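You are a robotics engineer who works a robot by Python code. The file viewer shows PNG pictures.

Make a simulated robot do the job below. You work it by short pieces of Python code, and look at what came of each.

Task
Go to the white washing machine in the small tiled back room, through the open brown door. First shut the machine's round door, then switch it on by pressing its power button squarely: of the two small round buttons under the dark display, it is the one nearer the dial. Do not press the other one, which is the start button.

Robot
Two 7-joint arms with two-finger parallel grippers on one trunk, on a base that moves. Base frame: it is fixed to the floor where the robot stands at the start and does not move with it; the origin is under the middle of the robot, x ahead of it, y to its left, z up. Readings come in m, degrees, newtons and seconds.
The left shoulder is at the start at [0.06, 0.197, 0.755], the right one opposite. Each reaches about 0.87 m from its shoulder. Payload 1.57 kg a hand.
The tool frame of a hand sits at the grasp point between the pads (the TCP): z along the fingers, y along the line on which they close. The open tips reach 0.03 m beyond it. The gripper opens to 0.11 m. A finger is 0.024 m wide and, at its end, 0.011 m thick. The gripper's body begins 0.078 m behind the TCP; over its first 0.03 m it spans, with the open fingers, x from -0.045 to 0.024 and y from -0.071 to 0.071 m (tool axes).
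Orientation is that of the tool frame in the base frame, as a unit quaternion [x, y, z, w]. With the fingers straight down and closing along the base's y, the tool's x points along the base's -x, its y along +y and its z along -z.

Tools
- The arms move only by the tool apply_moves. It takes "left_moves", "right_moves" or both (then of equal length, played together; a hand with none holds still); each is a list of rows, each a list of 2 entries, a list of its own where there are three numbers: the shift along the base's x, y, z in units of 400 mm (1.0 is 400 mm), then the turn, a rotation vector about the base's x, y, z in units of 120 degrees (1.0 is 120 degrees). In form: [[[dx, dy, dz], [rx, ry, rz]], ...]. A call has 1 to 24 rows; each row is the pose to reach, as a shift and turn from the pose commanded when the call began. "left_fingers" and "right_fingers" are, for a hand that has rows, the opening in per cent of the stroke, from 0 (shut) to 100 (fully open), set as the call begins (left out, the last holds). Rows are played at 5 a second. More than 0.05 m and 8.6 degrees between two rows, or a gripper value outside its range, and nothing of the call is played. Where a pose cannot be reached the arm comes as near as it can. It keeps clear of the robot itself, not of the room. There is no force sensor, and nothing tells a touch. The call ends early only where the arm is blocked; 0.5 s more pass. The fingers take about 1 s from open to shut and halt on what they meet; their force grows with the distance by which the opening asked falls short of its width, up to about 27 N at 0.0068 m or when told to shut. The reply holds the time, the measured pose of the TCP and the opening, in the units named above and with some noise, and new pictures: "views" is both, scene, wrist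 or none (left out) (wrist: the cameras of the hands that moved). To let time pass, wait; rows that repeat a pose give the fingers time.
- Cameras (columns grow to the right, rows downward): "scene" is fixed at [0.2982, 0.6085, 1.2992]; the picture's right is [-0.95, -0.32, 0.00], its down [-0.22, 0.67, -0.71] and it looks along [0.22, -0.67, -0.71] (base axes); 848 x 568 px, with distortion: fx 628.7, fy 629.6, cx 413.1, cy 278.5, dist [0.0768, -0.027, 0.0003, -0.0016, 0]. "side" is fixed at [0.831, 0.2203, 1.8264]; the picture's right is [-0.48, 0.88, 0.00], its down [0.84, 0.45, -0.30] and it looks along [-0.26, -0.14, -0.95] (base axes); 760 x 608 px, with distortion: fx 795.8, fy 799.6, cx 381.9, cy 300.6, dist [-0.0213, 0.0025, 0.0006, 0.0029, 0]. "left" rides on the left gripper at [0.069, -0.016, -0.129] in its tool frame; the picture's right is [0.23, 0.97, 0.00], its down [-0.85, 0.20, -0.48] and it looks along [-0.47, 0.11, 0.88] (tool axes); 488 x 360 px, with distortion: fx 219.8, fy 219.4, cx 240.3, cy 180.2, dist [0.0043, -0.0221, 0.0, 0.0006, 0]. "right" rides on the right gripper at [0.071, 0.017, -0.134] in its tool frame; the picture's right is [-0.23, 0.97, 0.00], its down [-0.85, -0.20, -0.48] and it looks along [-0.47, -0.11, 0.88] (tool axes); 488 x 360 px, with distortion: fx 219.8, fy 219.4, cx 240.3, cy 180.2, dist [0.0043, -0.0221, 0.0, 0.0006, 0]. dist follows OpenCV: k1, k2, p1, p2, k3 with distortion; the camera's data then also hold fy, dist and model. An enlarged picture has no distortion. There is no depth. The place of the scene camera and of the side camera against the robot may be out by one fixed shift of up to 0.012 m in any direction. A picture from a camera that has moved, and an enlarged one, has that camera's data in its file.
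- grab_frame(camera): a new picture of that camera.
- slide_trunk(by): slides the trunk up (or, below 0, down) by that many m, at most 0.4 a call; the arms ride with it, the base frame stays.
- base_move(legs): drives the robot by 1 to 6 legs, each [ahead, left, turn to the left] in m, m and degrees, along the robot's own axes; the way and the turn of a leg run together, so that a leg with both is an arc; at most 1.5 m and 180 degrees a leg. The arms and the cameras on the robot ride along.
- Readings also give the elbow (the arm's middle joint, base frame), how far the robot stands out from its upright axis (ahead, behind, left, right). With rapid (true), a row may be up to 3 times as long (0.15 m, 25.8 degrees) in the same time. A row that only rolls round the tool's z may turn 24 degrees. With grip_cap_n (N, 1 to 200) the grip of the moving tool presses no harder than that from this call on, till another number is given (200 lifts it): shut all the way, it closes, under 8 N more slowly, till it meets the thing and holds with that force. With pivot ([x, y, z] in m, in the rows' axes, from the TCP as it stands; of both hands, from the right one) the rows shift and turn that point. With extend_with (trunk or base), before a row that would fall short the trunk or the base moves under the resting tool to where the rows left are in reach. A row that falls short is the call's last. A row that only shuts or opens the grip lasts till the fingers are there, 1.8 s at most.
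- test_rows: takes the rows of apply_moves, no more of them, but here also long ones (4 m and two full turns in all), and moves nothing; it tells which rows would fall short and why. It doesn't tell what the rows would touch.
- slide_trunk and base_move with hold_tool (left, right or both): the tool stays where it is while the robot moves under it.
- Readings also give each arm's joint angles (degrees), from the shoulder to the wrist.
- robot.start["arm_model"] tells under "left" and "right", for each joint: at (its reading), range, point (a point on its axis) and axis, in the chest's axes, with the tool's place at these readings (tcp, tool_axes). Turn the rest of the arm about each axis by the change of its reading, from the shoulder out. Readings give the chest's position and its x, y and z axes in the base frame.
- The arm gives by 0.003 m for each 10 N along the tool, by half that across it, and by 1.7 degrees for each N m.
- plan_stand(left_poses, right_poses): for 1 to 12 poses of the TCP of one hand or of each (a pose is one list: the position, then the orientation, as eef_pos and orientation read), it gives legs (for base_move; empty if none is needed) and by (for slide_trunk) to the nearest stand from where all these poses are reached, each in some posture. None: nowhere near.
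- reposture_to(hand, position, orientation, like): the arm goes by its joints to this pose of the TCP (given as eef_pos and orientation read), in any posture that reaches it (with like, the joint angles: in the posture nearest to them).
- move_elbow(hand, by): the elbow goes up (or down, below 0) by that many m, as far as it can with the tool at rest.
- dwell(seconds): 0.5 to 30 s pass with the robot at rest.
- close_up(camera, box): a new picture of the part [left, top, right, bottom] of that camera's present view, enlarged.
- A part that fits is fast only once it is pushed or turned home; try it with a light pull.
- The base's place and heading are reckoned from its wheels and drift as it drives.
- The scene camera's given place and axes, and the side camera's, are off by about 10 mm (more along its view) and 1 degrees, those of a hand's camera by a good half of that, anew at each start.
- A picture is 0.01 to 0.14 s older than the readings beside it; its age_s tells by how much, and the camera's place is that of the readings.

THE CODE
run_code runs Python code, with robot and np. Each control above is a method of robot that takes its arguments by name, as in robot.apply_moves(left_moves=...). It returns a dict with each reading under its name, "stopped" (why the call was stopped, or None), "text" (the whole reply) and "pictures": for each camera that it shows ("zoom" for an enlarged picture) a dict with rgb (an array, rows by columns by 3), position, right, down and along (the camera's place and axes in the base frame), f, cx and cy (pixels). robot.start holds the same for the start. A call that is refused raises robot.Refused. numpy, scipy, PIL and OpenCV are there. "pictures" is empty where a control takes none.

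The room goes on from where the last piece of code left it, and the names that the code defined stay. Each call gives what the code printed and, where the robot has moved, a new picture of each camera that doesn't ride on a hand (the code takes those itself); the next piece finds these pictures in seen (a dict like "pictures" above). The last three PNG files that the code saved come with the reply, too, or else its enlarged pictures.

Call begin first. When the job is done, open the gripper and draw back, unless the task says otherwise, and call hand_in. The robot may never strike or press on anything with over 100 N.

Request:
begin()

```text
The code runs in /workdir/runs/start0.
time: 0.0
left_eef_pos: [0.475, 0.2195, 0.9456]
left_orientation: [0.0, 1.0, 0.0, -0.001]
left_width: 0.1101
left_joint angles: [3.0, 21.5, 0.0, 44.2, 0.0, 114.3, -3.0]
left_elbow: [0.2059, 0.2054, 1.0306]
right_eef_pos: [0.3747, -0.0686, 0.9112]
right_orientation: [0.0, 1.0, 0.0, -0.001]
right_width: 0.11
right_joint angles: [-16.6, 0.8, 5.7, 79.0, 0.0, 100.2, 22.3]
right_elbow: [0.0953, -0.1822, 1.0635]
trunk travel left (down, up): [-0.25, 0.74]
robot x, y, heading: [-0.0001, -0.0013, 0.2]
stands out: [0.52, 0.316, 0.307, 0.299]
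chest position: [0.0021, 0.0012, 0.7535]
chest axes: [[1.0, 0.0, -0.0018], [0.0, 1.0, -0.0004], [0.0018, 0.0004, 1.0]]
at 0 s; pictures: scene, side
```

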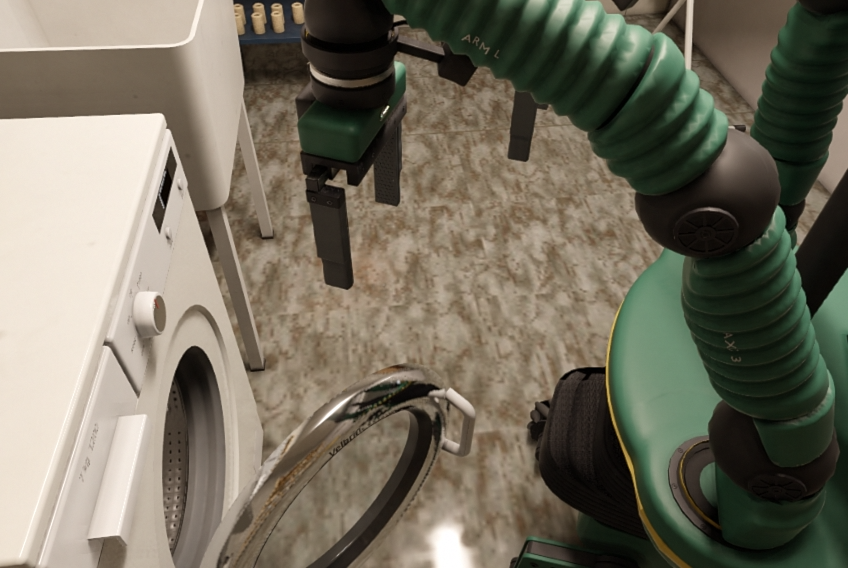

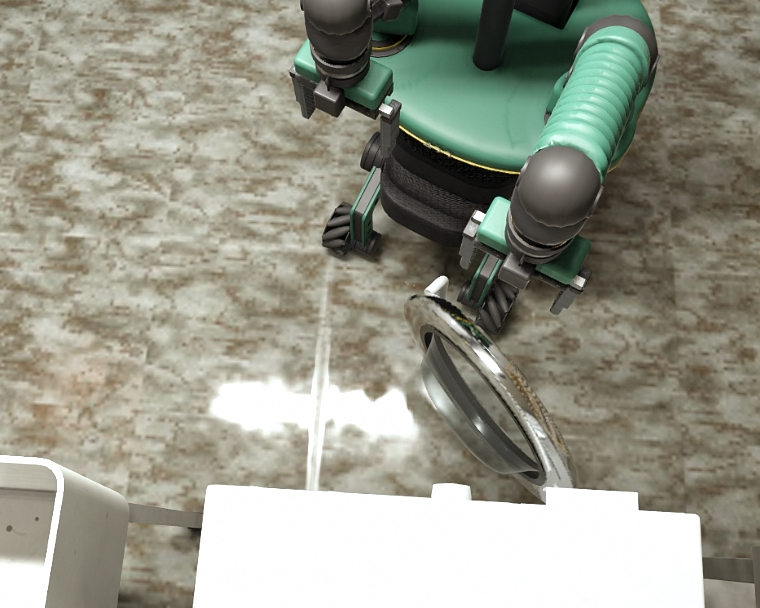

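```python
import numpy as np, cv2, json
from PIL import Image
print(robot.start.keys())
print(robot.start['text'])
print(json.dumps(robot.start['arm_model'],default=lambda o: np.round(o,4).tolist()))
P={}
for c in ['scene','side','left','right']:
    r=robot.grab_frame(camera=c)
    P[c]=r['pictures'][c]
    print(c,{k:(v if k!='rgb' else v.shape) for k,v in P[c].items()})
Image.fromarray(P['left']['rgb']).resize((976,720),Image.LANCZOS).save('l.png')
Image.fromarray(P['right']['rgb']).resize((976,720),Image.LANCZOS).save('r.png')
```

```text
dict_keys(['stopped', 'text', 'time', 'left_eef_pos', 'left_orientation', 'left_width', 'left_joint angles', 'left_elbow', 'right_eef_pos', 'right_orientation', 'right_width', 'right_joint angles', 'right_elbow', 'trunk travel left (down, up)', 'robot x, y, heading', 'stands out', 'chest position', 'chest axes', 'pictures', 'arm_model'])
time: 0.0
left_eef_pos: [0.475, 0.2195, 0.9456]
left_orientation: [0.0, 1.0, 0.0, -0.001]
left_width: 0.1101
left_joint angles: [3.0, 21.5, 0.0, 44.2, 0.0, 114.3, -3.0]
left_elbow: [0.2059, 0.2054, 1.0306]
right_eef_pos: [0.3747, -0.0686, 0.9112]
right_orientation: [0.0, 1.0, 0.0, -0.001]
right_width: 0.11
right_joint angles: [-16.6, 0.8, 5.7, 79.0, 0.0, 100.2, 22.3]
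right_elbow: [0.0953, -0.1822, 1.0635]
trunk travel left (down, up): [-0.25, 0.74]
robot x, y, heading: [-0.0001, -0.0013, 0.2]
stands out: [0.52, 0.316, 0.307, 0.299]
chest position: [0.0021, 0.0012, 0.7535]
chest axes: [[1.0, 0.0, -0.0018], [0.0, 1.0, -0.0004], [0.0018, 0.0004, 1.0]]
{"left": {"at": [3.02, 21.46, -0.01, 44.23, 0.0, 114.27, -3.02], "range": [[-129.0, 129.0], [-18.0, 155.0], [-147.0, 147.0], [2.0, 147.0], [-164.0, 164.0], [-115.0, 115.0], [-172.0, 172.0]], "point": [[0.0588, 0.1969, -0.0988], [0.0587, 0.1969, 0.0012], [0.0926, 0.1986, 0.0879], [0.2047, 0.2045, 0.2775], [0.28, 0.2084, 0.3507], [0.4714, 0.2185, 0.4377], [0.4715, 0.2185, 0.3677]], "axis": [[-0.0018, -0.0004, 1.0], [-0.0527, 0.9986, 0.0003], [-0.3638, -0.0189, -0.9313], [-0.0528, 0.9986, 0.0004], [-0.9094, -0.0479, -0.4132], [-0.0528, 0.9986, 0.0003], [-0.0024, -0.0005, 1.0]], "slides": [false, false, false, false, false, false, false], "tcp": [0.472, 0.2186, 0.1947], "tool_axes": [[-1.0, 0.0, -0.0024], [0.0, 1.0, 0.0005], [0.0024, 0.0005, -1.0]]}, "right": {"at": [-16.57, 0.77, 5.73, 78.99, -0.05, 100.2, 22.31], "range": [[-129.0, 129.0], [-18.0, 155.0], [-147.0, 147.0], [2.0, 147.0], [-164.0, 164.0], [-115.0, 115.0], [-172.0, 172.0]], "point": [[0.0588, -0.1975, -0.099], [0.0587, -0.1975, 0.001], [0.0597, -0.1972, 0.0942], [0.0949, -0.183, 0.3112], [0.1792, -0.1485, 0.3639], [0.3706, -0.07, 0.4017], [0.3708, -0.0699, 0.3317]], "axis": [[0.0018, 0.0004, -1.0], [-0.2852, 0.9585, -0.0001], [0.0111, 0.0034, 0.9999], [-0.3796, 0.9252, 0.0011], [0.9102, 0.3732, 0.1797], [-0.3794, 0.9252, 0.0003], [0.0023, 0.0013, -1.0]], "slides": [false, false, false, false, false, false, false], "tcp": [0.3712, -0.0697, 0.1587], "tool_axes": [[-1.0, 0.0002, -0.0023], [0.0002, 1.0, 0.0013], [0.0023, 0.0013, -1.0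]]}}
scene {'position': array([0.2982, 0.6085, 1.2992]), 'right': array([-0.9486, -0.3163,  0.    ]), 'down': array([-0.2241,  0.672 , -0.7058]), 'along': array([ 0.2233, -0.6696, -0.7084]), 'f': 628.7, 'cx': 413.1, 'cy': 278.5, 'fy': 629.6, 'dist': array([ 0.0768, -0.027 ,  0.0003, -0.0016,  0.    ]), 'model': 'radial', 'age_s': 0.085, 'rgb': (568, 848, 3)}
side {'position': array([0.831 , 0.2203, 1.8264]), 'right': array([-0.4764,  0.8792,  0.    ]), 'down': array([ 0.8394,  0.4548, -0.2975]), 'along': array([-0.2616, -0.1417, -0.9547]), 'f': 795.8, 'cx': 381.9, 'cy': 300.6, 'fy': 799.6, 'dist': array([-0.0213,  0.0025,  0.0006,  0.0029,  0.    ]), 'model': 'radial', 'age_s': 0.092, 'rgb': (608, 760, 3)}
left {'position': array([0.4057, 0.2026, 1.0769]), 'right': array([-2.274e-01,  9.737e-01, -8.000e-04]), 'down': array([0.8553, 0.2001, 0.4779]), 'along': array([ 0.4655,  0.1081, -0.8784]), 'f': 219.8, 'cx': 240.3, 'cy': 180.2, 'fy': 219.4, 'dist': array([ 0.0043, -0.0221,  0.    ,  0.0006,  0.    ]), 'model': 'radial', 'age_s': 0.048, 'rgb': (360, 488, 3)}
right {'position': array([ 0.3044, -0.0518,  1.0455]), 'right': array([2.275e-01, 9.738e-01, 8.000e-04]), 'down': array([ 0.856 , -0.2003,  0.4766]), 'along': array([ 0.4642, -0.1077, -0.8791]), 'f': 219.8, 'cx': 240.3, 'cy': 180.2, 'fy': 219.4, 'dist': array([ 0.0043, -0.0221,  0.    ,  0.0006,  0.    ]), 'model': 'radial', 'age_s': 0.046, 'rgb': (360, 488, 3)}
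at 0 s; pictures: l.png, r.png
```

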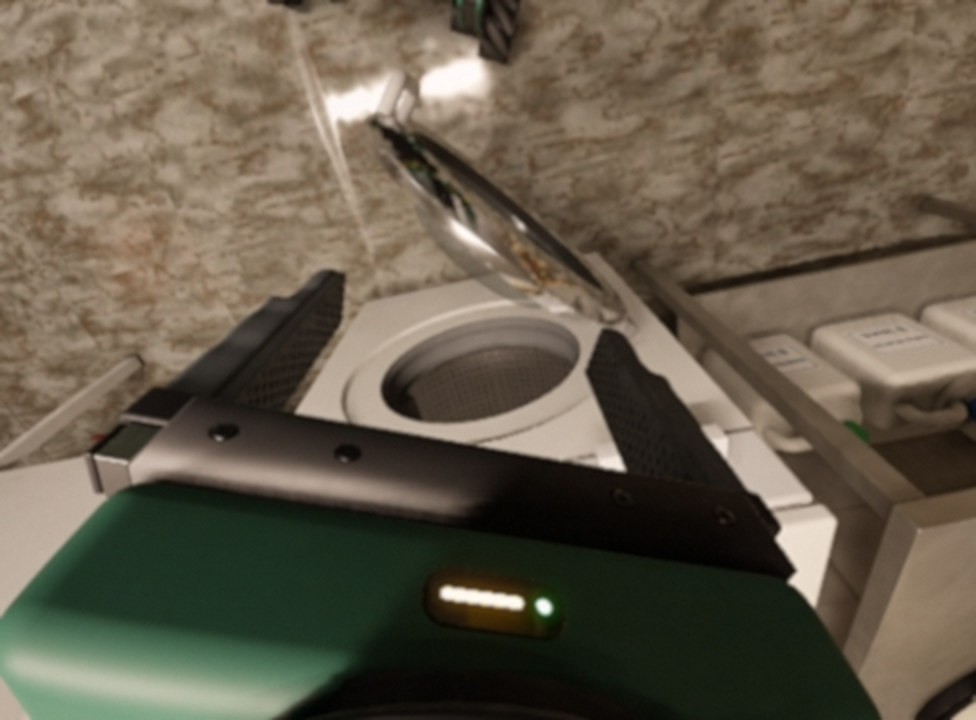

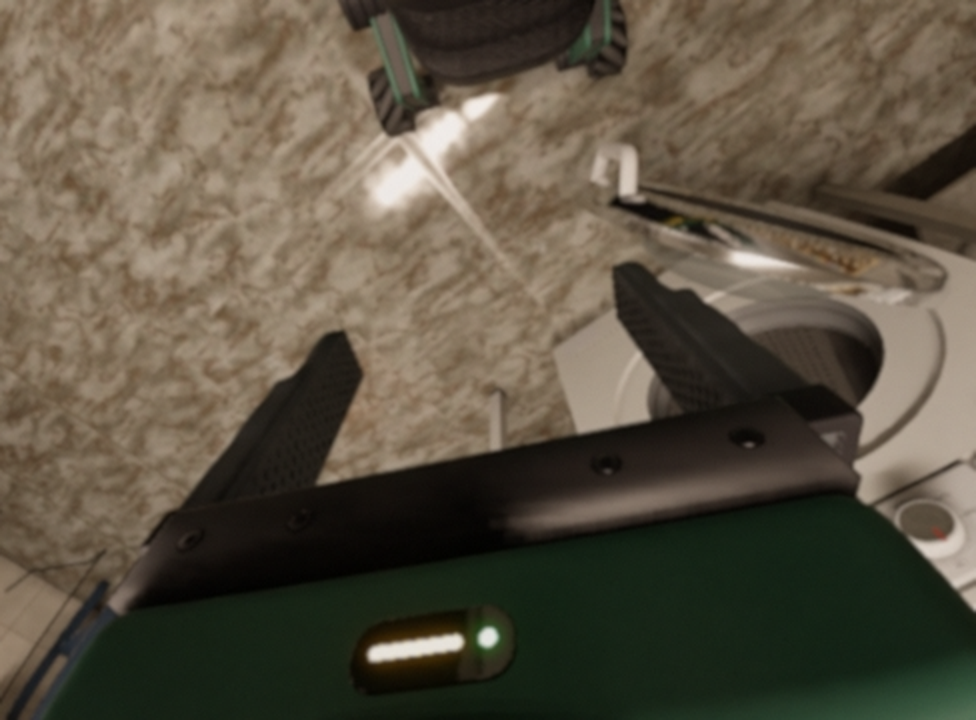

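```python
def ray(p,u,v):
    fx=p['f']; fy=p.get('fy',fx)
    K=np.array([[fx,0,p['cx']],[0,fy,p['cy']],[0,0,1.]])
    d=p.get('dist',None)
    if d is None: d=np.zeros(5)
    x,y=cv2.undistortPoints(np.array([[[u,v]]],float),K,np.array(d,float))[0,0]
    w=x*np.array(p['right'])+y*np.array(p['down'])+np.array(p['along'])
    return np.array(p['position'],float), w/np.linalg.norm(w)
def tri(*obs):
    A=np.zeros((3,3));b=np.zeros(3);R=[]
    for p,u,v in obs:
        o,d=ray(p,u,v);M=np.eye(3)-np.outer(d,d);A+=M;b+=M@o;R.append((o,M))
    X=np.linalg.solve(A,b)
    return X,[round(float(np.linalg.norm(M@(X-o))),4) for o,M in R]
def proj(p,X):
    X=np.atleast_2d(X)-np.array(p['position'])
    c=np.stack([X@np.array(p['right']),X@np.array(p['down']),X@np.array(p['along'])],1)
    fx=p['f']; fy=p.get('fy',fx)
    K=np.array([[fx,0,p['cx']],[0,fy,p['cy']],[0,0,1.]])
    d=p.get('dist',None)
    if d is None: d=np.zeros(5)
    return cv2.projectPoints(c.astype(float),np.zeros(3),np.zeros(3),K,np.array(d,float))[0][:,0]
def onplane(p,u,v,p0,n):
    o,d=ray(p,u,v); n=np.array(n,float)
    return o+d*((np.array(p0)-o)@n)/(d@n)
np.set_printoptions(precision=4,suppress=True)
Z={}
def zoom(cam,box,name):
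    r=robot.close_up(camera=cam,box=box); p=r['pictures']['zoom']; Z[name]=p
    Image.fromarray(p['rgb']).save(name+'.png'); print(name,p['rgb'].shape,p['f'],p['cx'],p['cy']); return p
zoom('scene',[80,100,280,360],'z1')
zoom('scene',[200,340,500,568],'z2')
zoom('side',[370,260,660,530],'z3')
print(tri((P['scene'],163,114),(P['side'],207,486)))
```

```text
z1 (572, 848, 3) 1395.8 932.1 392.0
z2 (572, 848, 3) 1606.5 582.5 -155.5
z3 (607, 760, 3) 1794.5 80.0 91.1
(array([ 0.8637, -0.0052,  0.8448]), [0.0067, 0.0067])
at 0 s; pictures: z1.png, z2.png, z3.png
```

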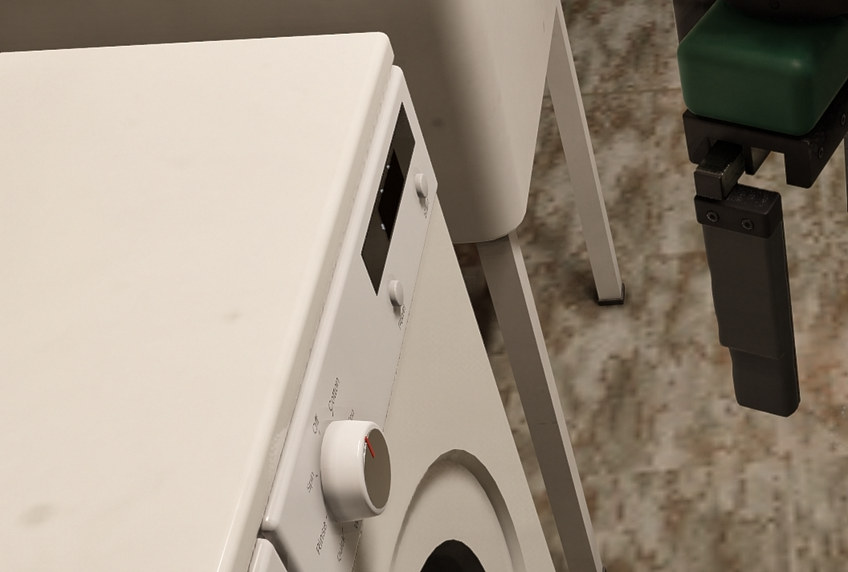

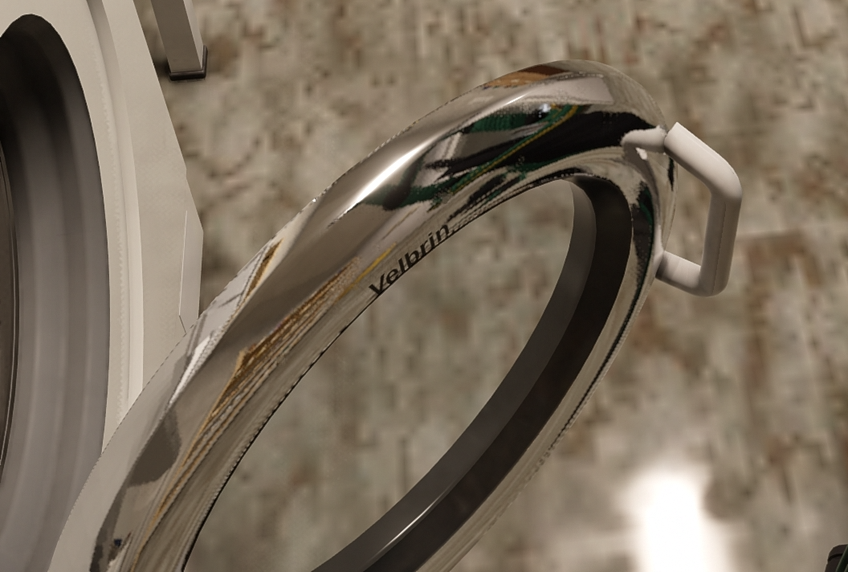

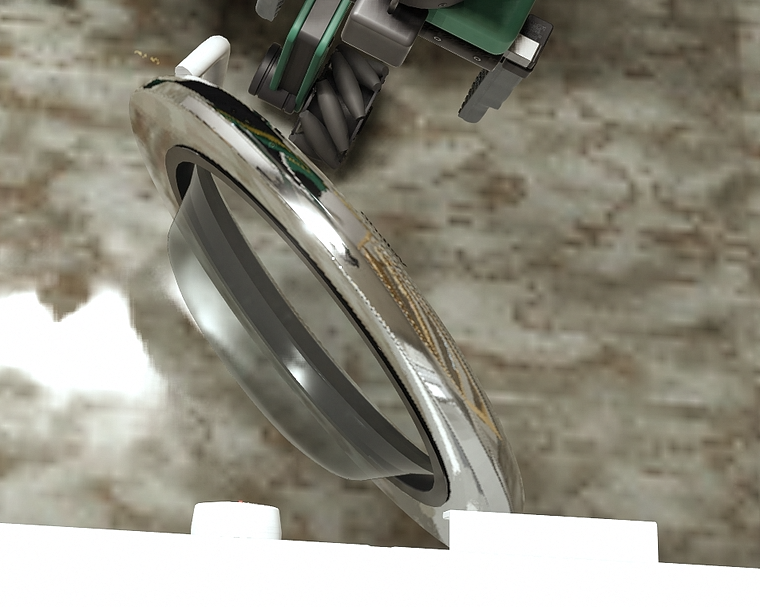

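```python
S=P['scene'];D=P['side'];L=P['left'];R=P['right']
up=[0,0,1]
for z in (0.845,0.85):
    a=onplane(D,207,486,[0,0,z],up); b=onplane(D,700,515,[0,0,z],up)
    print('side top',a,b,np.linalg.norm(a-b),np.degrees(np.arctan2(*(b-a)[[1,0]])))
    a=onplane(S,163,114,[0,0,z],up); b=onplane(S,26,562,[0,0,z],up); c=onplane(S,0,120,[0,0,z],up)
    print('scene top',a,b,np.linalg.norm(a-b),np.degrees(np.arctan2(*(b-a)[[1,0]])),c,np.degrees(np.arctan2(*(c-a)[[1,0]])))
# handle top outer corner
print('handle top outer',tri((Z['z2'],727,183),(Z['z3'],217,46),(L,398/2,80/2),(R,627/2,153/2)))
print('handle top root',tri((Z['z2'],672,135),(Z['z3'],183,72),(L,385/2,115/2),(R,629/2,195/2)))
print('handle bottom outer',tri((Z['z2'],712,283),(R,603/2,154/2)))
print('dial',tri((Z['z1'],377,468),(Z['z3'],237,503),(R,924/2,522/2)))
print('floor corner', onplane(L,597/2,254/2,[0,0,0],up), onplane(R,555/2,350/2,[0,0,0],up), onplane(L,362/2,303/2,[0,0,0],up), onplane(S,263,432,[0,0,0],up))
```

```text
side top [ 0.8682 -0.0002  0.845 ] [0.616  0.5353 0.845 ] 0.5918941243607102 115.21795902595562
scene top [ 0.86  -0.011  0.845] [0.6065 0.5236 0.845 ] 0.5915890990778458 115.37257943506204 [1.045  0.0727 0.845 ] 24.316889349768118
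side top [0.868  0.0009 0.85  ] [0.6171 0.5337 0.85  ] 0.58887856432219 115.21795902595562
scene top [ 0.8538 -0.0041  0.85  ] [0.6031 0.5245 0.85  ] 0.585076669541542 115.37257943506201 [1.0368 0.0786 0.85  ] 24.316889349768108
handle top outer (array([0.3811, 0.1   , 0.5049]), [0.0061, 0.0045, 0.0068, 0.0105])
handle top root (array([0.4191, 0.0921, 0.5258]), [0.0059, 0.0056, 0.0075, 0.0076])
handle bottom outer (array([0.3804, 0.0987, 0.401 ]), [0.0031, 0.0031])
dial (array([0.709 , 0.2617, 0.7764]), [0.007, 0.0084, 0.01])
floor corner [0.6202 0.5461 0.    ] [0.8709 0.0208 0.    ] [ 0.8808 -0.0044  0.    ] [ 0.8797 -0.0309  0.    ]
at 0 s; pictures: none, as the robot has not moved
```

```python
from scipy.spatial.transform import Rotation as Rot, Slerp
CMD={h:(np.array(robot.start[h+'_eef_pos'],float),Rot.from_quat(robot.start[h+'_orientation'])) for h in ('left','right')}
last=robot.start
def toolR(yaw,down,roll=0):
    # down=90: fingers straight down; down=0: horizontal along yaw; camera on the under side for roll=0
    R0=Rot.from_quat([0,1,0,0])
    return Rot.from_euler('z',yaw,degrees=True)*Rot.from_euler('y',-(90-down),degrees=True)*R0*Rot.from_euler('z',roll,degrees=True)
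def interp(p0,R0,p1,R1,step=0.03,astep=6):
    ang=np.degrees((R1*R0.inv()).magnitude()); N=int(max(1,np.ceil(np.linalg.norm(p1-p0)/step),np.ceil(ang/astep)))
    sl=Slerp([0,1],Rot.concatenate([R0,R1]))
    return [(p0+(p1-p0)*k/N,sl(k/N)) for k in range(1,N+1)]
def rows_of(h,poses):
    p0,R0=CMD[h]
    return [[((p-p0)/0.4).tolist(),(np.degrees((Rr*R0.inv()).as_rotvec())/120).tolist()] for p,Rr in poses]
def path(h,wps,step=0.03,astep=6):
    p0,R0=CMD[h]; out=[]
    for p,Rr in wps:
        p=np.array(p,float); out+=interp(p0,R0,p,Rr,step,astep); p0,R0=p,Rr
    return out
def show(r,h):
    p=np.array(r[h+'_eef_pos']);Rr=Rot.from_quat(r[h+'_orientation'])
    print(h,'t',r['time'],'stopped',r['stopped'],'pos',p,'err',(p-CMD[h][0])*1000,'ang',round(np.degrees((Rr*CMD[h][1].inv()).magnitude()),2),'w',r[h+'_width'],'q',r[h+'_joint angles'],'elbow',r[h+'_elbow'])
def play(h,poses,fingers=None,verbose=True,**kw):
    global last
    for i in range(0,len(poses),24):
        ch=poses[i:i+24]; a={h+'_moves':rows_of(h,ch)}
        if fingers is not None: a[h+'_fingers']=fingers
        r=robot.apply_moves(**a,**kw); last=r
        CMD[h]=ch[-1]
        if verbose: show(r,h)
        if r['stopped']:
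            print(r['text']); sync(h); break
    return r
def sync(h):
    CMD[h]=(np.array(last[h+'_eef_pos'],float),Rot.from_quat(last[h+'_orientation']))
def go(h,wps,fingers=None,step=0.03,astep=6,**kw):
    return play(h,path(h,wps,step,astep),fingers,**kw)
def test(h,wps):
    r=robot.test_rows(**{h+'_moves':rows_of(h,[(np.array(p,float),Rr) for p,Rr in wps])}); print(r['text']); return r
def grab(c,name=None,s=2):
    p=robot.grab_frame(camera=c)['pictures'][c]
    if name:
        Z[name]=p; im=Image.fromarray(p['rgb']); im.resize((im.width*s,im.height*s),Image.LANCZOS).save(name+'.png')
    return p
print(toolR(25,35).as_matrix())
w=[([0.48,-0.10,0.86],toolR(30,35))]
test('right',w)
```

```text
[[-0.5198 -0.4226  0.7424]
 [-0.2424  0.9063  0.3462]
 [-0.8192  0.     -0.5736]]
every row is in reach
at 0 s; pictures: scene, side
```

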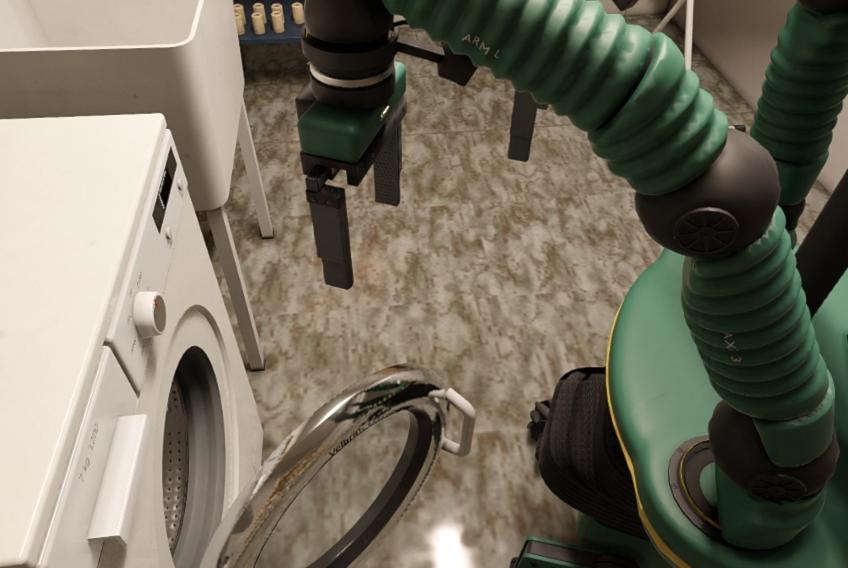

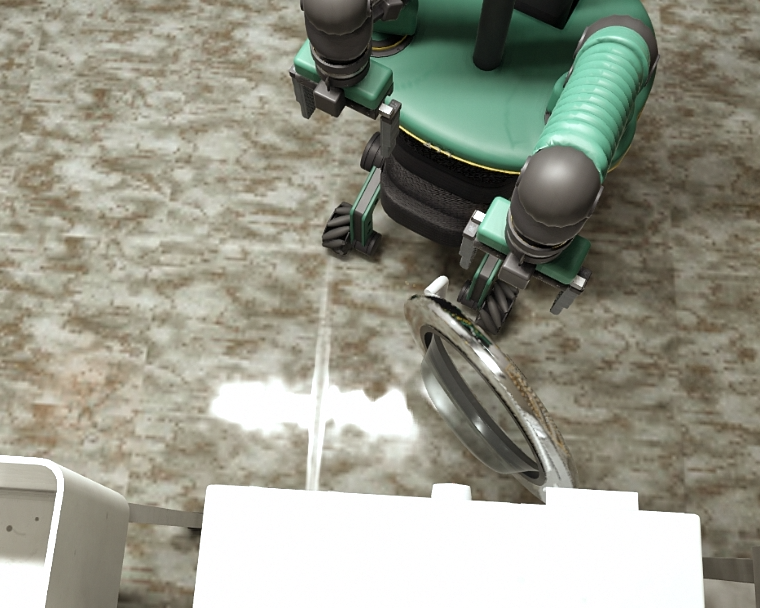

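```python
go('right',w)
grab('right','r1')
```

```text
right t 5.0 stopped None pos [ 0.4794 -0.1008  0.859 ] err [-0.6 -0.8 -1. ] ang 0.22 w 0.11 q [95.3, 44.8, 127.3, 125.1, -54.5, 34.2, 25.3] elbow [0.069, -0.4044, 0.99]
at 5 s; pictures: scene, side, r1.png
```

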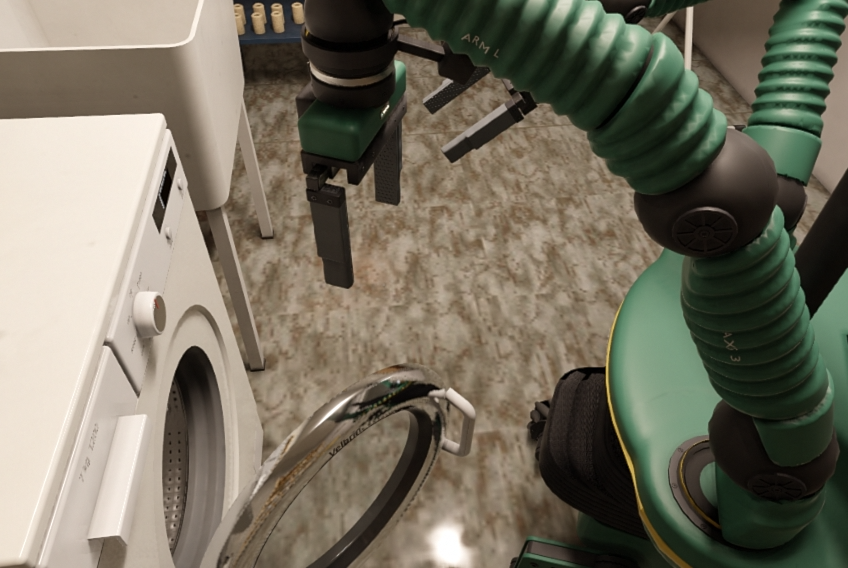

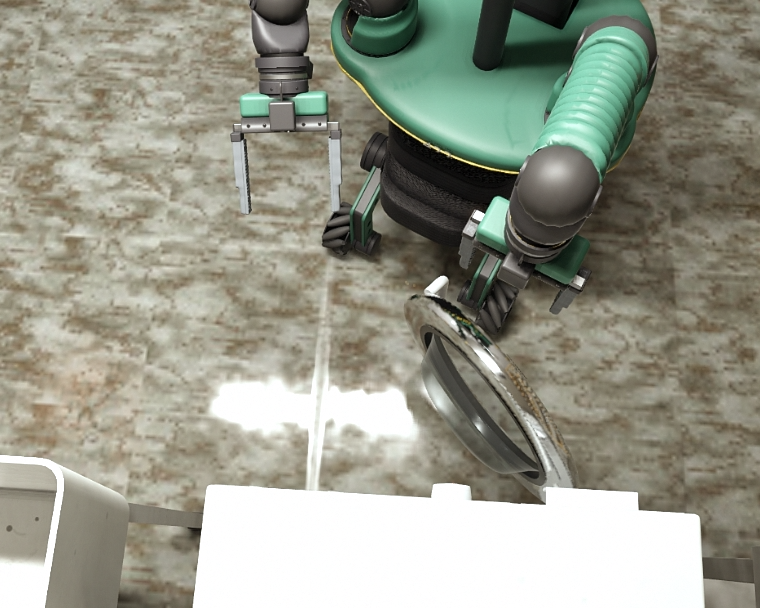

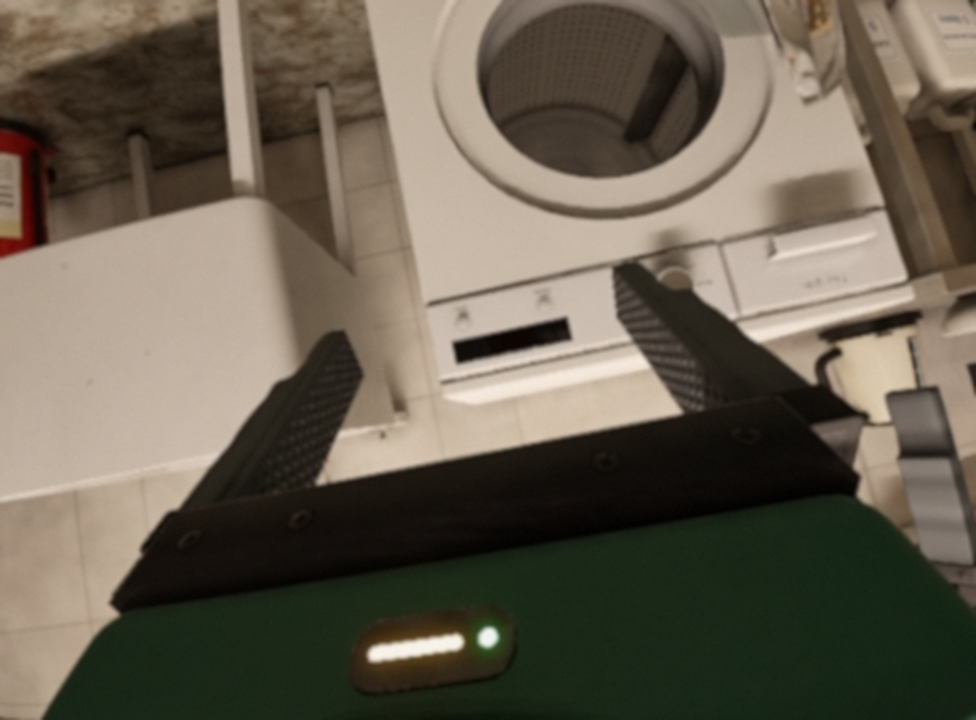

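```python
p=zoom('right',[205,115,365,215],'z4')
p=zoom('right',[200,0,460,150],'z5')
def rot180(n):
    Image.open(n+'.png').rotate(180).save(n+'r.png')
```

```text
z4 (360, 488, 3) 670.0 107.5 226.2
z5 (360, 488, 3) 386.1 71.4 374.4
at 5 s; pictures: z4.png, z5.png
```

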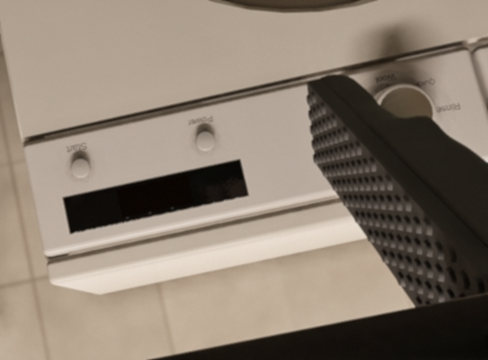

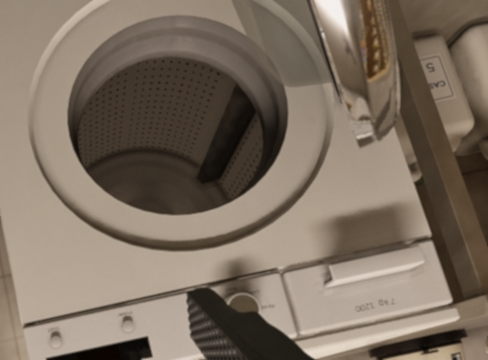

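```python
yaw=25.3; n=np.array([np.cos(np.radians(yaw)),np.sin(np.radians(yaw)),0]); t=np.array([-n[1],n[0],0]); ez=np.array([0,0,1.])
O=np.array([0.738,0.262,0])
def W(X): X=np.array(X)-O; return np.array([X@n,X@t,X[2]])
def B(a,b,c): return O+a*n+b*t+c*ez
for nm,ob in dict(power=[(Z['z1'],399,293),(Z['z4'],205,142)],start=[(Z['z1'],424,185),(Z['z4'],79,169)],
  dispTR=[(Z['z1'],402,102),(Z['z4'],71,233)],dispBR=[(Z['z1'],415,141),(Z['z4'],63,197)],dispTL=[(Z['z1'],361,254),(Z['z4'],248,195)],dispBL=[(Z['z1'],377,295),(Z['z4'],240,160)],
  dial=[(Z['z1'],377,468),(Z['z5'],243,303),(Z['z3'],237,503)]).items():
    X,e=tri(*ob); print(nm,X,W(X),e)
# opening circle and outer ring on the front plane
for nm,pts in dict(inner=[(68,118),(180,16),(287,112),(172,214),(100,50),(255,180)],outer=[(28,120),(175,250),(332,120),(70,210),(290,205)]).items():
    Q=np.array([W(onplane(Z['z5'],u,v,B(-0.005,0,0),n)) for u,v in pts])[:,1:]
    A=np.c_[2*Q,np.ones(len(Q))]; s=np.linalg.lstsq(A,(Q**2).sum(1),rcond=None)[0]; print(nm,s[:2],np.sqrt(s[2]+s[0]**2+s[1]**2))
print('hinge',tri((Z['z5'],364,128),(R,900/2,297/2)), W(tri((Z['z5'],364,128),(R,900/2,297/2))[0]))
print(W([0.3811,0.1,0.5049]),W([0.4191,0.0921,0.5258]))
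```

```text
power [0.7825 0.1281 0.7656] [-0.017  -0.1401  0.7656] [0.0028, 0.0028]
start [0.8254 0.0356 0.7671] [-0.0178 -0.242   0.7671] [0.0027, 0.0027]
dispTR [0.8349 0.0221 0.8167] [-0.0149 -0.2583  0.8167] [0.0037, 0.0037]
dispBR [0.8351 0.021  0.7872] [-0.0152 -0.2594  0.7872] [0.0038, 0.0038]
dispTL [0.7754 0.1516 0.8139] [-0.0134 -0.1158  0.8139] [0.0035, 0.0035]
dispBL [0.775  0.1513 0.7849] [-0.0138 -0.1159  0.7849] [0.0031, 0.0031]
dial [0.7108 0.259  0.7705] [-0.0259  0.009   0.7705] [0.008, 0.0087, 0.0064]
inner [0.0009 0.4554] 0.15996162717956877
outer [0.0036 0.447 ] 0.22459144056876604
hinge (array([0.5532, 0.3314, 0.6252]), [0.0009, 0.0009]) [-0.1374  0.1418  0.6252]
[-0.3919  0.0061  0.5049] [-0.3609 -0.0173  0.5258]
at 5 s; pictures: none, as the robot has not moved
```

```python
from scipy.optimize import least_squares
sil=[(Z['z3'],[(130,110),(140,87),(165,77),(205,82),(250,108),(300,152),(350,203),(400,261),(450,333),(490,405),(515,465),(524,505),(134,135),(150,170),(380,487),(420,525),(446,546)]),
     (Z['z2'],[(52,560),(100,455),(190,328),(300,213),(400,132),(500,76),(570,60),(630,77),(662,110),(655,280),(610,365),(550,455),(460,555)]),
     (L,[(u/2,v/2) for u,v in [(371,122),(420,131),(480,174),(550,232),(610,292),(630,322)]]),
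     (R,[(u/2,v/2) for u,v in [(585,197),(660,186),(760,204),(860,229),(930,257),(947,276)]])]
ph=np.linspace(0,2*np.pi,720,endpoint=False)
def ring(cn,ct,cz,th,Rc):
    d=-np.cos(th)*t-np.sin(th)*n
    return B(cn,ct,cz)+Rc*(np.outer(np.cos(ph),d)+np.outer(np.sin(ph),ez))
def res(x):
    C=ring(*x[:5]); out=[]
    for p,pts in sil:
        for u,v in pts:
            o,d=ray(p,u,v); q=C-o; dist=np.linalg.norm(q-np.outer(q@d,d),axis=1); out.append(dist.min()-x[5])
    out.append((x[5]-0.025)*1.0)
    return np.array(out)
s=least_squares(res,[-0.2,0.09,0.455,np.radians(52),0.205,0.025])
print(s.x,np.degrees(s.x[3]),np.round(s.fun*1000,1))
for nm in ('z2','z3'):
    im=Z[nm]['rgb'].copy()
    for u,v in proj(Z[nm],ring(*s.x[:5])[::6]): cv2.circle(im,(int(u),int(v)),2,(255,0,0),-1)
    Image.fromarray(im).save('o_'+nm+'.png')
```

```text
[-0.196   0.0908  0.4539  0.8515  0.1908  0.0265] 48.786627497452955 [ -0.5   1.1  -1.9  -2.3  -2.5  -3.9  -4.1  -4.   -5.6  -7.5  -7.   -2.
  -4.3  -8.8  -1.1   3.    7.3   1.8   1.   -0.9  -2.3  -1.8   1.1   4.6
   6.5   7.2   4.4   0.7  -1.6  -7.1 -10.   -5.4  -6.5  -7.4  -8.3   2.8
   5.   11.4  16.3  17.4  12.1   4.7   1.5]
at 5 s; pictures: o_z2.png, o_z3.png
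```

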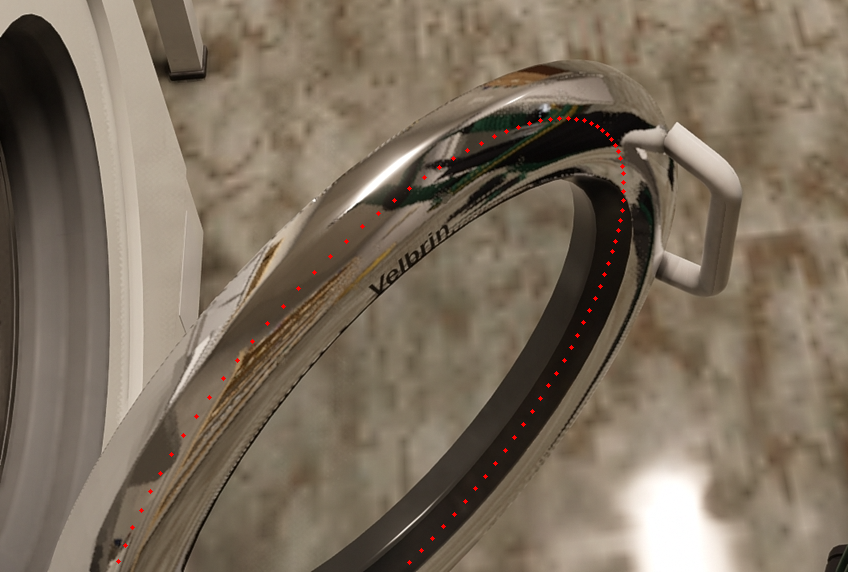

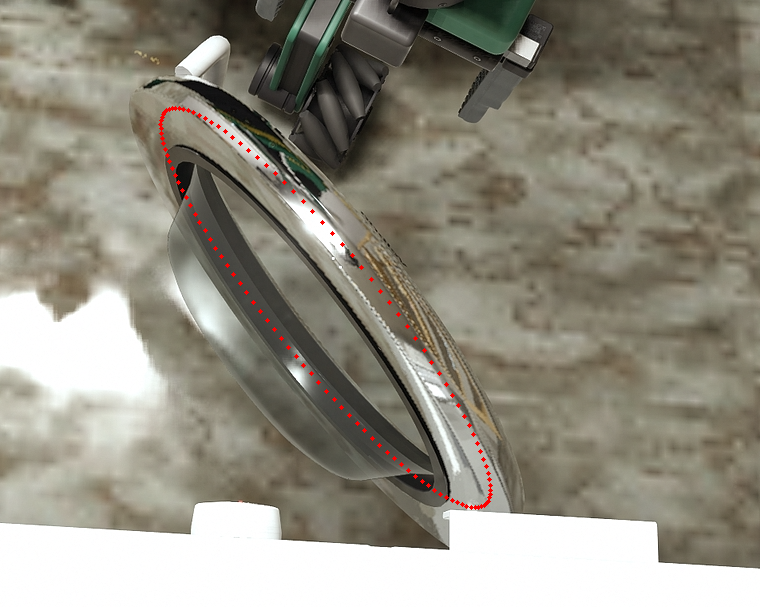

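```python
H=np.array([-0.013,0.228])
def doorpt(th,s,w,z):
    a=np.radians(th); q=H+s*np.array([-np.sin(a),-np.cos(a)])+w*np.array([-np.cos(a),np.sin(a)]); return B(q[0],q[1],z)
def pushpose(th,s=0.35,w=0.04,z=0.598):
    down=np.interp(th,[0,10,30,50,60],[20,25,55,75,75]); yw=np.interp(th,[0,10,50,60],[18,12,-20,-20])
    Rr=toolR(yw,down); M=Rr.as_matrix()
    return doorpt(th,s,w,z)-0.03*M[:,2]+0.012*M[:,0],Rr
pre=pushpose(58)
wp=[(pre[0]+[0,0,0.2],pre[1]),pre]+[pushpose(a) for a in range(55,-1,-5)]
for p_,R_ in wp: print(p_,p_-0.243*R_.as_matrix()[:,2])
test('left',wp)
print('chest edge',[onplane(D,470,160,[0,0,z],up) for z in (0.55,0.6,0.65)], tri((S,607,380),(D,520,170)))
```

```text
[0.3879 0.1963 0.8239] [0.3288 0.2178 1.0586]
[0.3879 0.1963 0.6239] [0.3288 0.2178 0.8586]
[0.4025 0.185  0.6239] [0.3434 0.2065 0.8586]
[0.428  0.1679 0.6239] [0.3689 0.1894 0.8586]
[0.4525 0.1525 0.6221] [0.3726 0.1754 0.8504]
[0.4783 0.1391 0.6201] [0.3778 0.1604 0.8404]
[0.5053 0.1279 0.618 ] [0.3849 0.1448 0.8284]
[0.5333 0.1189 0.6157] [0.3943 0.1286 0.8147]
[0.5615 0.1124 0.612 ] [0.3974 0.1124 0.7912]
[0.5907 0.1082 0.6081] [0.405  0.0953 0.7643]
[0.6206 0.1066 0.604 ] [0.4176 0.0781 0.7346]
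[0.651  0.1077 0.5998] [0.4356 0.0619 0.7025]
[0.6815 0.1121 0.5984] [0.4647 0.054  0.6914]
[0.7115 0.1191 0.597 ] [0.4943 0.0485 0.6801]
left hand would fall short: row 9 (row 9: the arm would meet the robot's body; short by 0.025 m and 7.0 degrees; another posture of the arm reaches the last pose; with extend_with the robot looks for a place from which the rows are in reach)
chest edge [array([0.1775, 0.0443, 0.55  ]), array([0.2031, 0.0512, 0.6   ]), array([0.2287, 0.0581, 0.65  ])] (array([0.2295, 0.1387, 0.7072]), [0.0067, 0.0067])
at 5 s; pictures: scene, side
```

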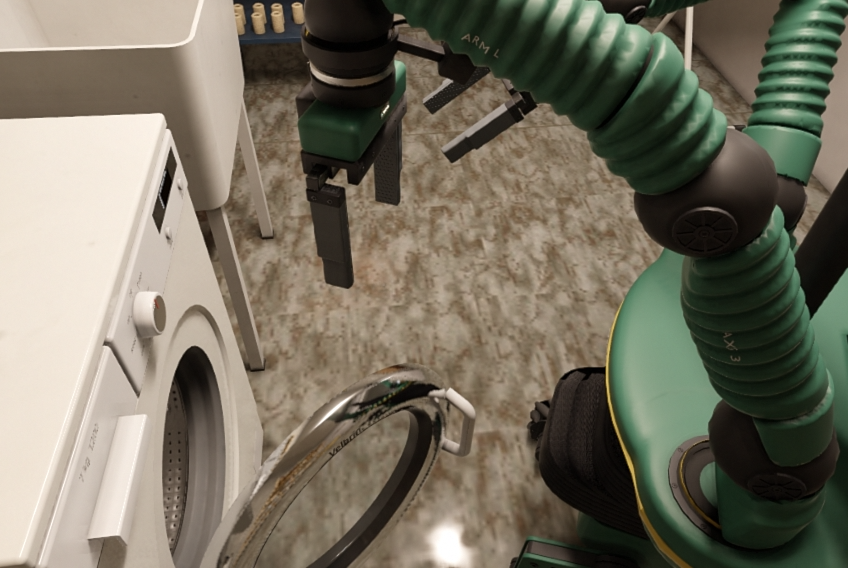

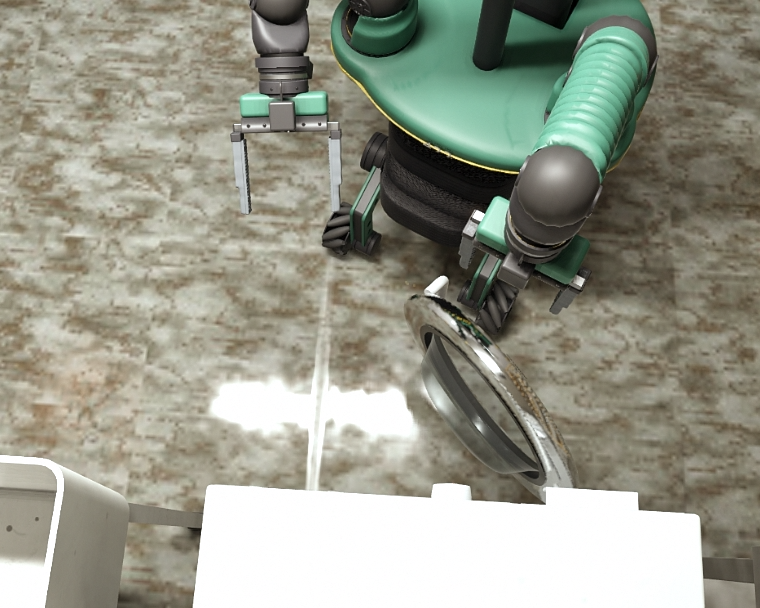

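```python
for nm,(u,v) in dict(wall1=(700,55),wall2=(820,185),rack=(689,70),sinkleg=(257,368),sinkleg2=(268,237),shelf=(270,45)).items():
    X=onplane(S,u,v,[0,0,0],up); print(nm,X,W(X))
def pushpose(th,s=0.35,w=0.04,z=0.598):
    down=np.interp(th,[0,10,20,35,50,60],[35,42,58,72,78,78]); yw=np.interp(th,[0,10,50,60],[10,5,-20,-20])
    Rr=toolR(yw,down); M=Rr.as_matrix()
    return doorpt(th,s,w,z)-0.03*M[:,2]+0.012*M[:,0],Rr
pre=pushpose(58)
wp=[(pre[0]+[0,0,0.2],pre[1]),pre]+[pushpose(a) for a in range(55,-1,-5)]
r=robot.test_rows(left_moves=rows_of('left',wp)); print(r['text'])
wr=[([0.55,-0.28,0.80],toolR(52,48))]
r=robot.test_rows(right_moves=rows_of('right',wr)); print(r['text'])
```

```text
wall1 [-0.0484 -2.3256  0.    ] [-1.8169 -2.0034  0.    ]
wall2 [-0.4383 -1.464   0.    ] [-1.8011 -1.0578  0.    ]
rack [-0.0083 -2.1713  0.    ] [-1.7146 -1.881   0.    ]
sinkleg [ 0.9823 -0.1903  0.    ] [ 0.0276 -0.5133  0.    ]
sinkleg2 [ 1.1925 -0.6495  0.    ] [ 0.0214 -1.0183  0.    ]
shelf [ 1.7933 -1.829   0.    ] [ 0.0604 -2.3415  0.    ]
left hand would fall short: row 12 (row 12: the arm would meet the robot's body; short by 0.028 m and 8.0 degrees; another posture of the arm reaches the last pose; with extend_with the robot looks for a place from which the rows are in reach)
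every row is in reach
at 5 s; pictures: scene, side
```

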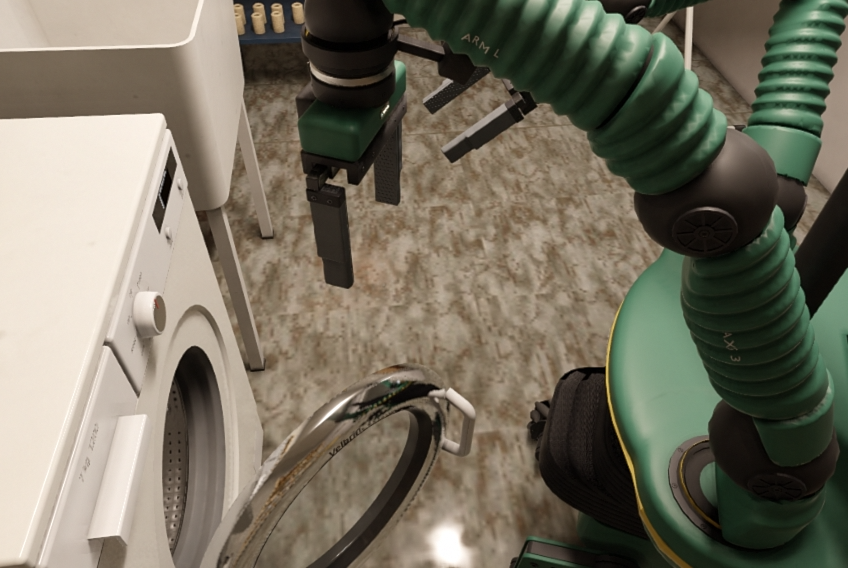

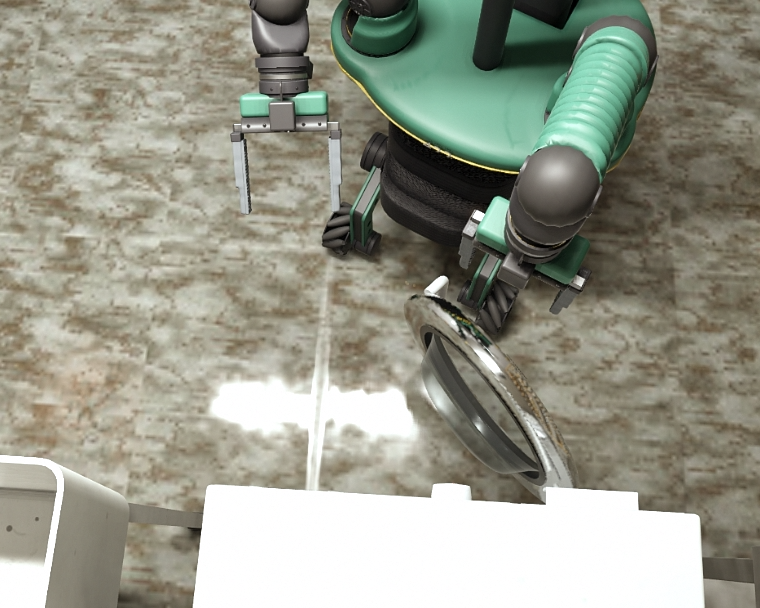

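```python
go('right',wr)
grab('right','r2')
r=robot.test_rows(left_moves=rows_of('left',wp)); print(r['text'])
```

```text
right t 7.5 stopped None pos [ 0.5484 -0.2803  0.8001] err [-1.6 -0.3  0.1] ang 0.54 w 0.11 q [75.8, 70.4, 109.3, 87.6, -47.2, 73.3, -33.2] elbow [0.1643, -0.4691, 0.8716]
left hand would fall short: row 12 (row 12: the arm would meet the robot's body; short by 0.028 m and 8.0 degrees; another posture of the arm reaches the last pose; with extend_with the robot looks for a place from which the rows are in reach)
at 8 s; pictures: scene, side, r2.png
```

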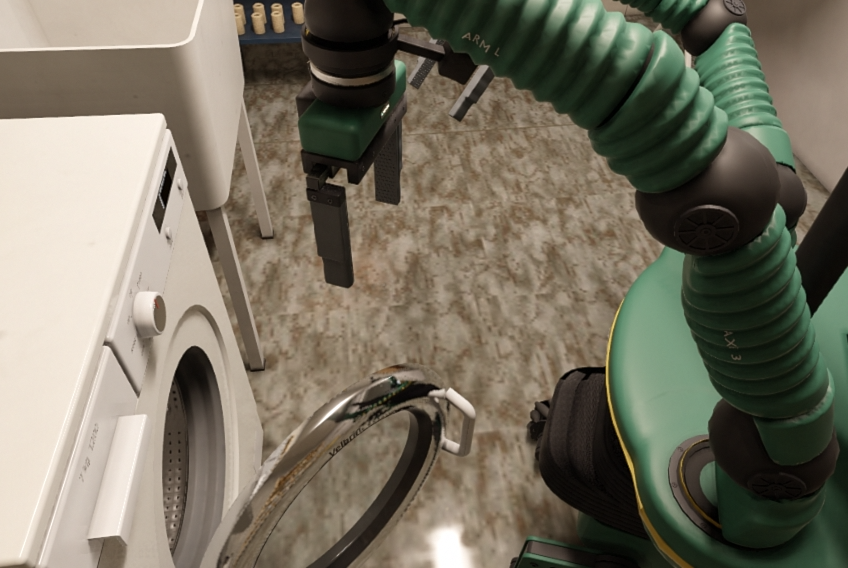

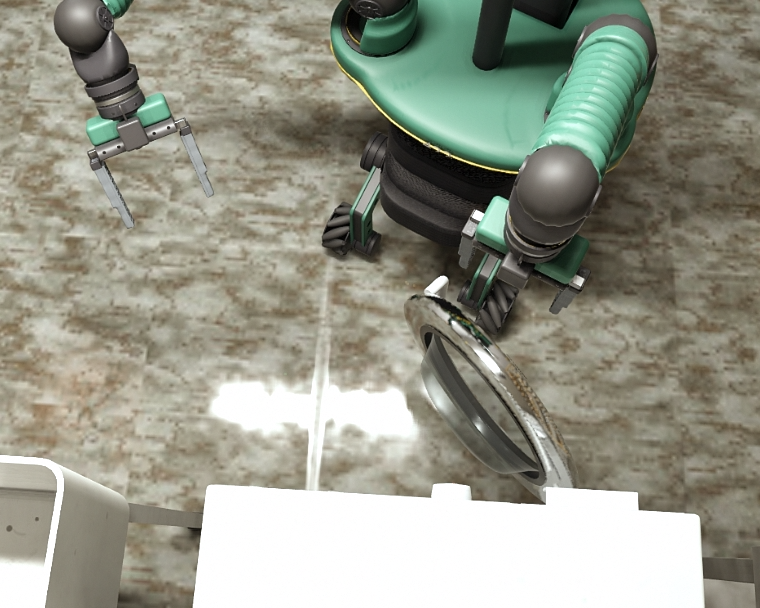

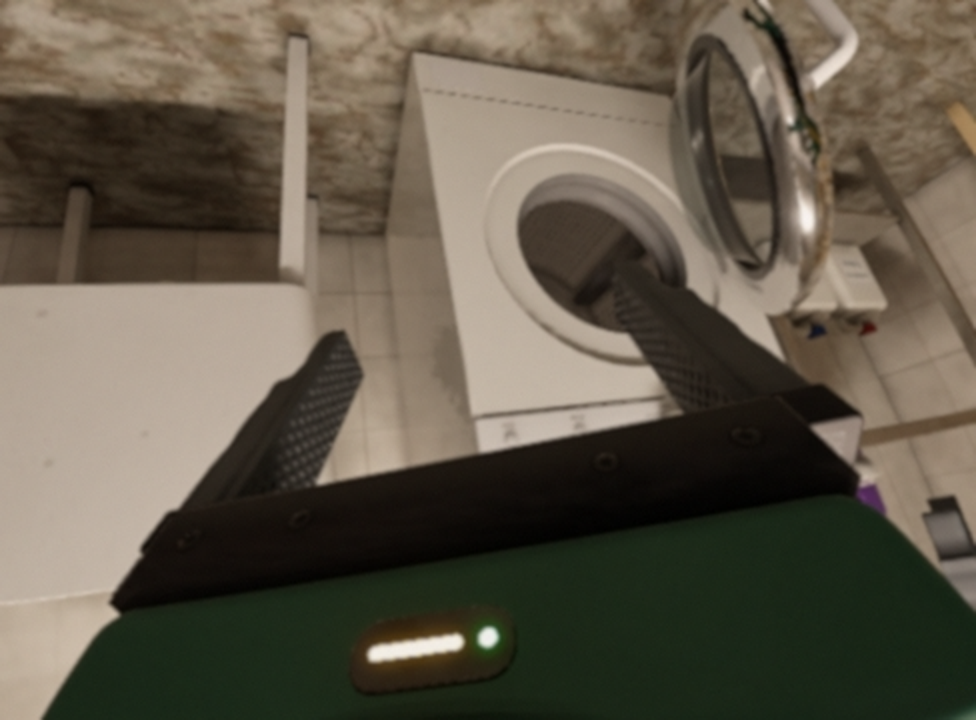

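```python
last=robot.slide_trunk(by=-0.14); print(last['text']); sync('left'); sync('right')
play('left',[CMD['left']],fingers=0)
wp=[(pre[0]+[0,0,0.15],pre[1]),pre]+[pushpose(a) for a in range(55,-1,-5)]
r=robot.test_rows(left_moves=rows_of('left',wp)); print(r['text'])
```

```text
time: 9.8
left_eef_pos: [0.4748, 0.218, 0.805]
left_orientation: [0.0, 1.0, 0.0, -0.001]
left_width: 0.1101
left_joint angles: [2.8, 21.6, -0.5, 44.0, 0.2, 114.4, -3.2]
left_elbow: [0.2062, 0.2041, 0.8914]
right_eef_pos: [0.5494, -0.2803, 0.6622]
right_orientation: [-0.411, 0.837, 0.161, 0.322]
right_width: 0.11
right_joint angles: [75.7, 70.5, 109.6, 87.4, -47.4, 73.5, -33.1]
right_elbow: [0.167, -0.471, 0.7293]
trunk travel left (down, up): [-0.11, 0.88]
robot x, y, heading: [-0.0001, -0.0013, 0.2]
stands out: [0.619, 0.316, 0.306, 0.538]
chest position: [0.0013, -0.0005, 0.6136]
chest axes: [[1.0, 0.0, -0.002], [0.0, 1.0, 0.0011], [0.002, -0.0011, 1.0]]
left t 12.0 stopped None pos [0.4736 0.2204 0.8074] err [-1.2  2.4  2.4] ang 0.23 w 0.0 q [3.1, 21.5, -0.5, 43.9, 0.5, 114.6, -3.4] elbow [0.2062, 0.2041, 0.8914]
every row is in reach
at 12 s; pictures: scene, side
```

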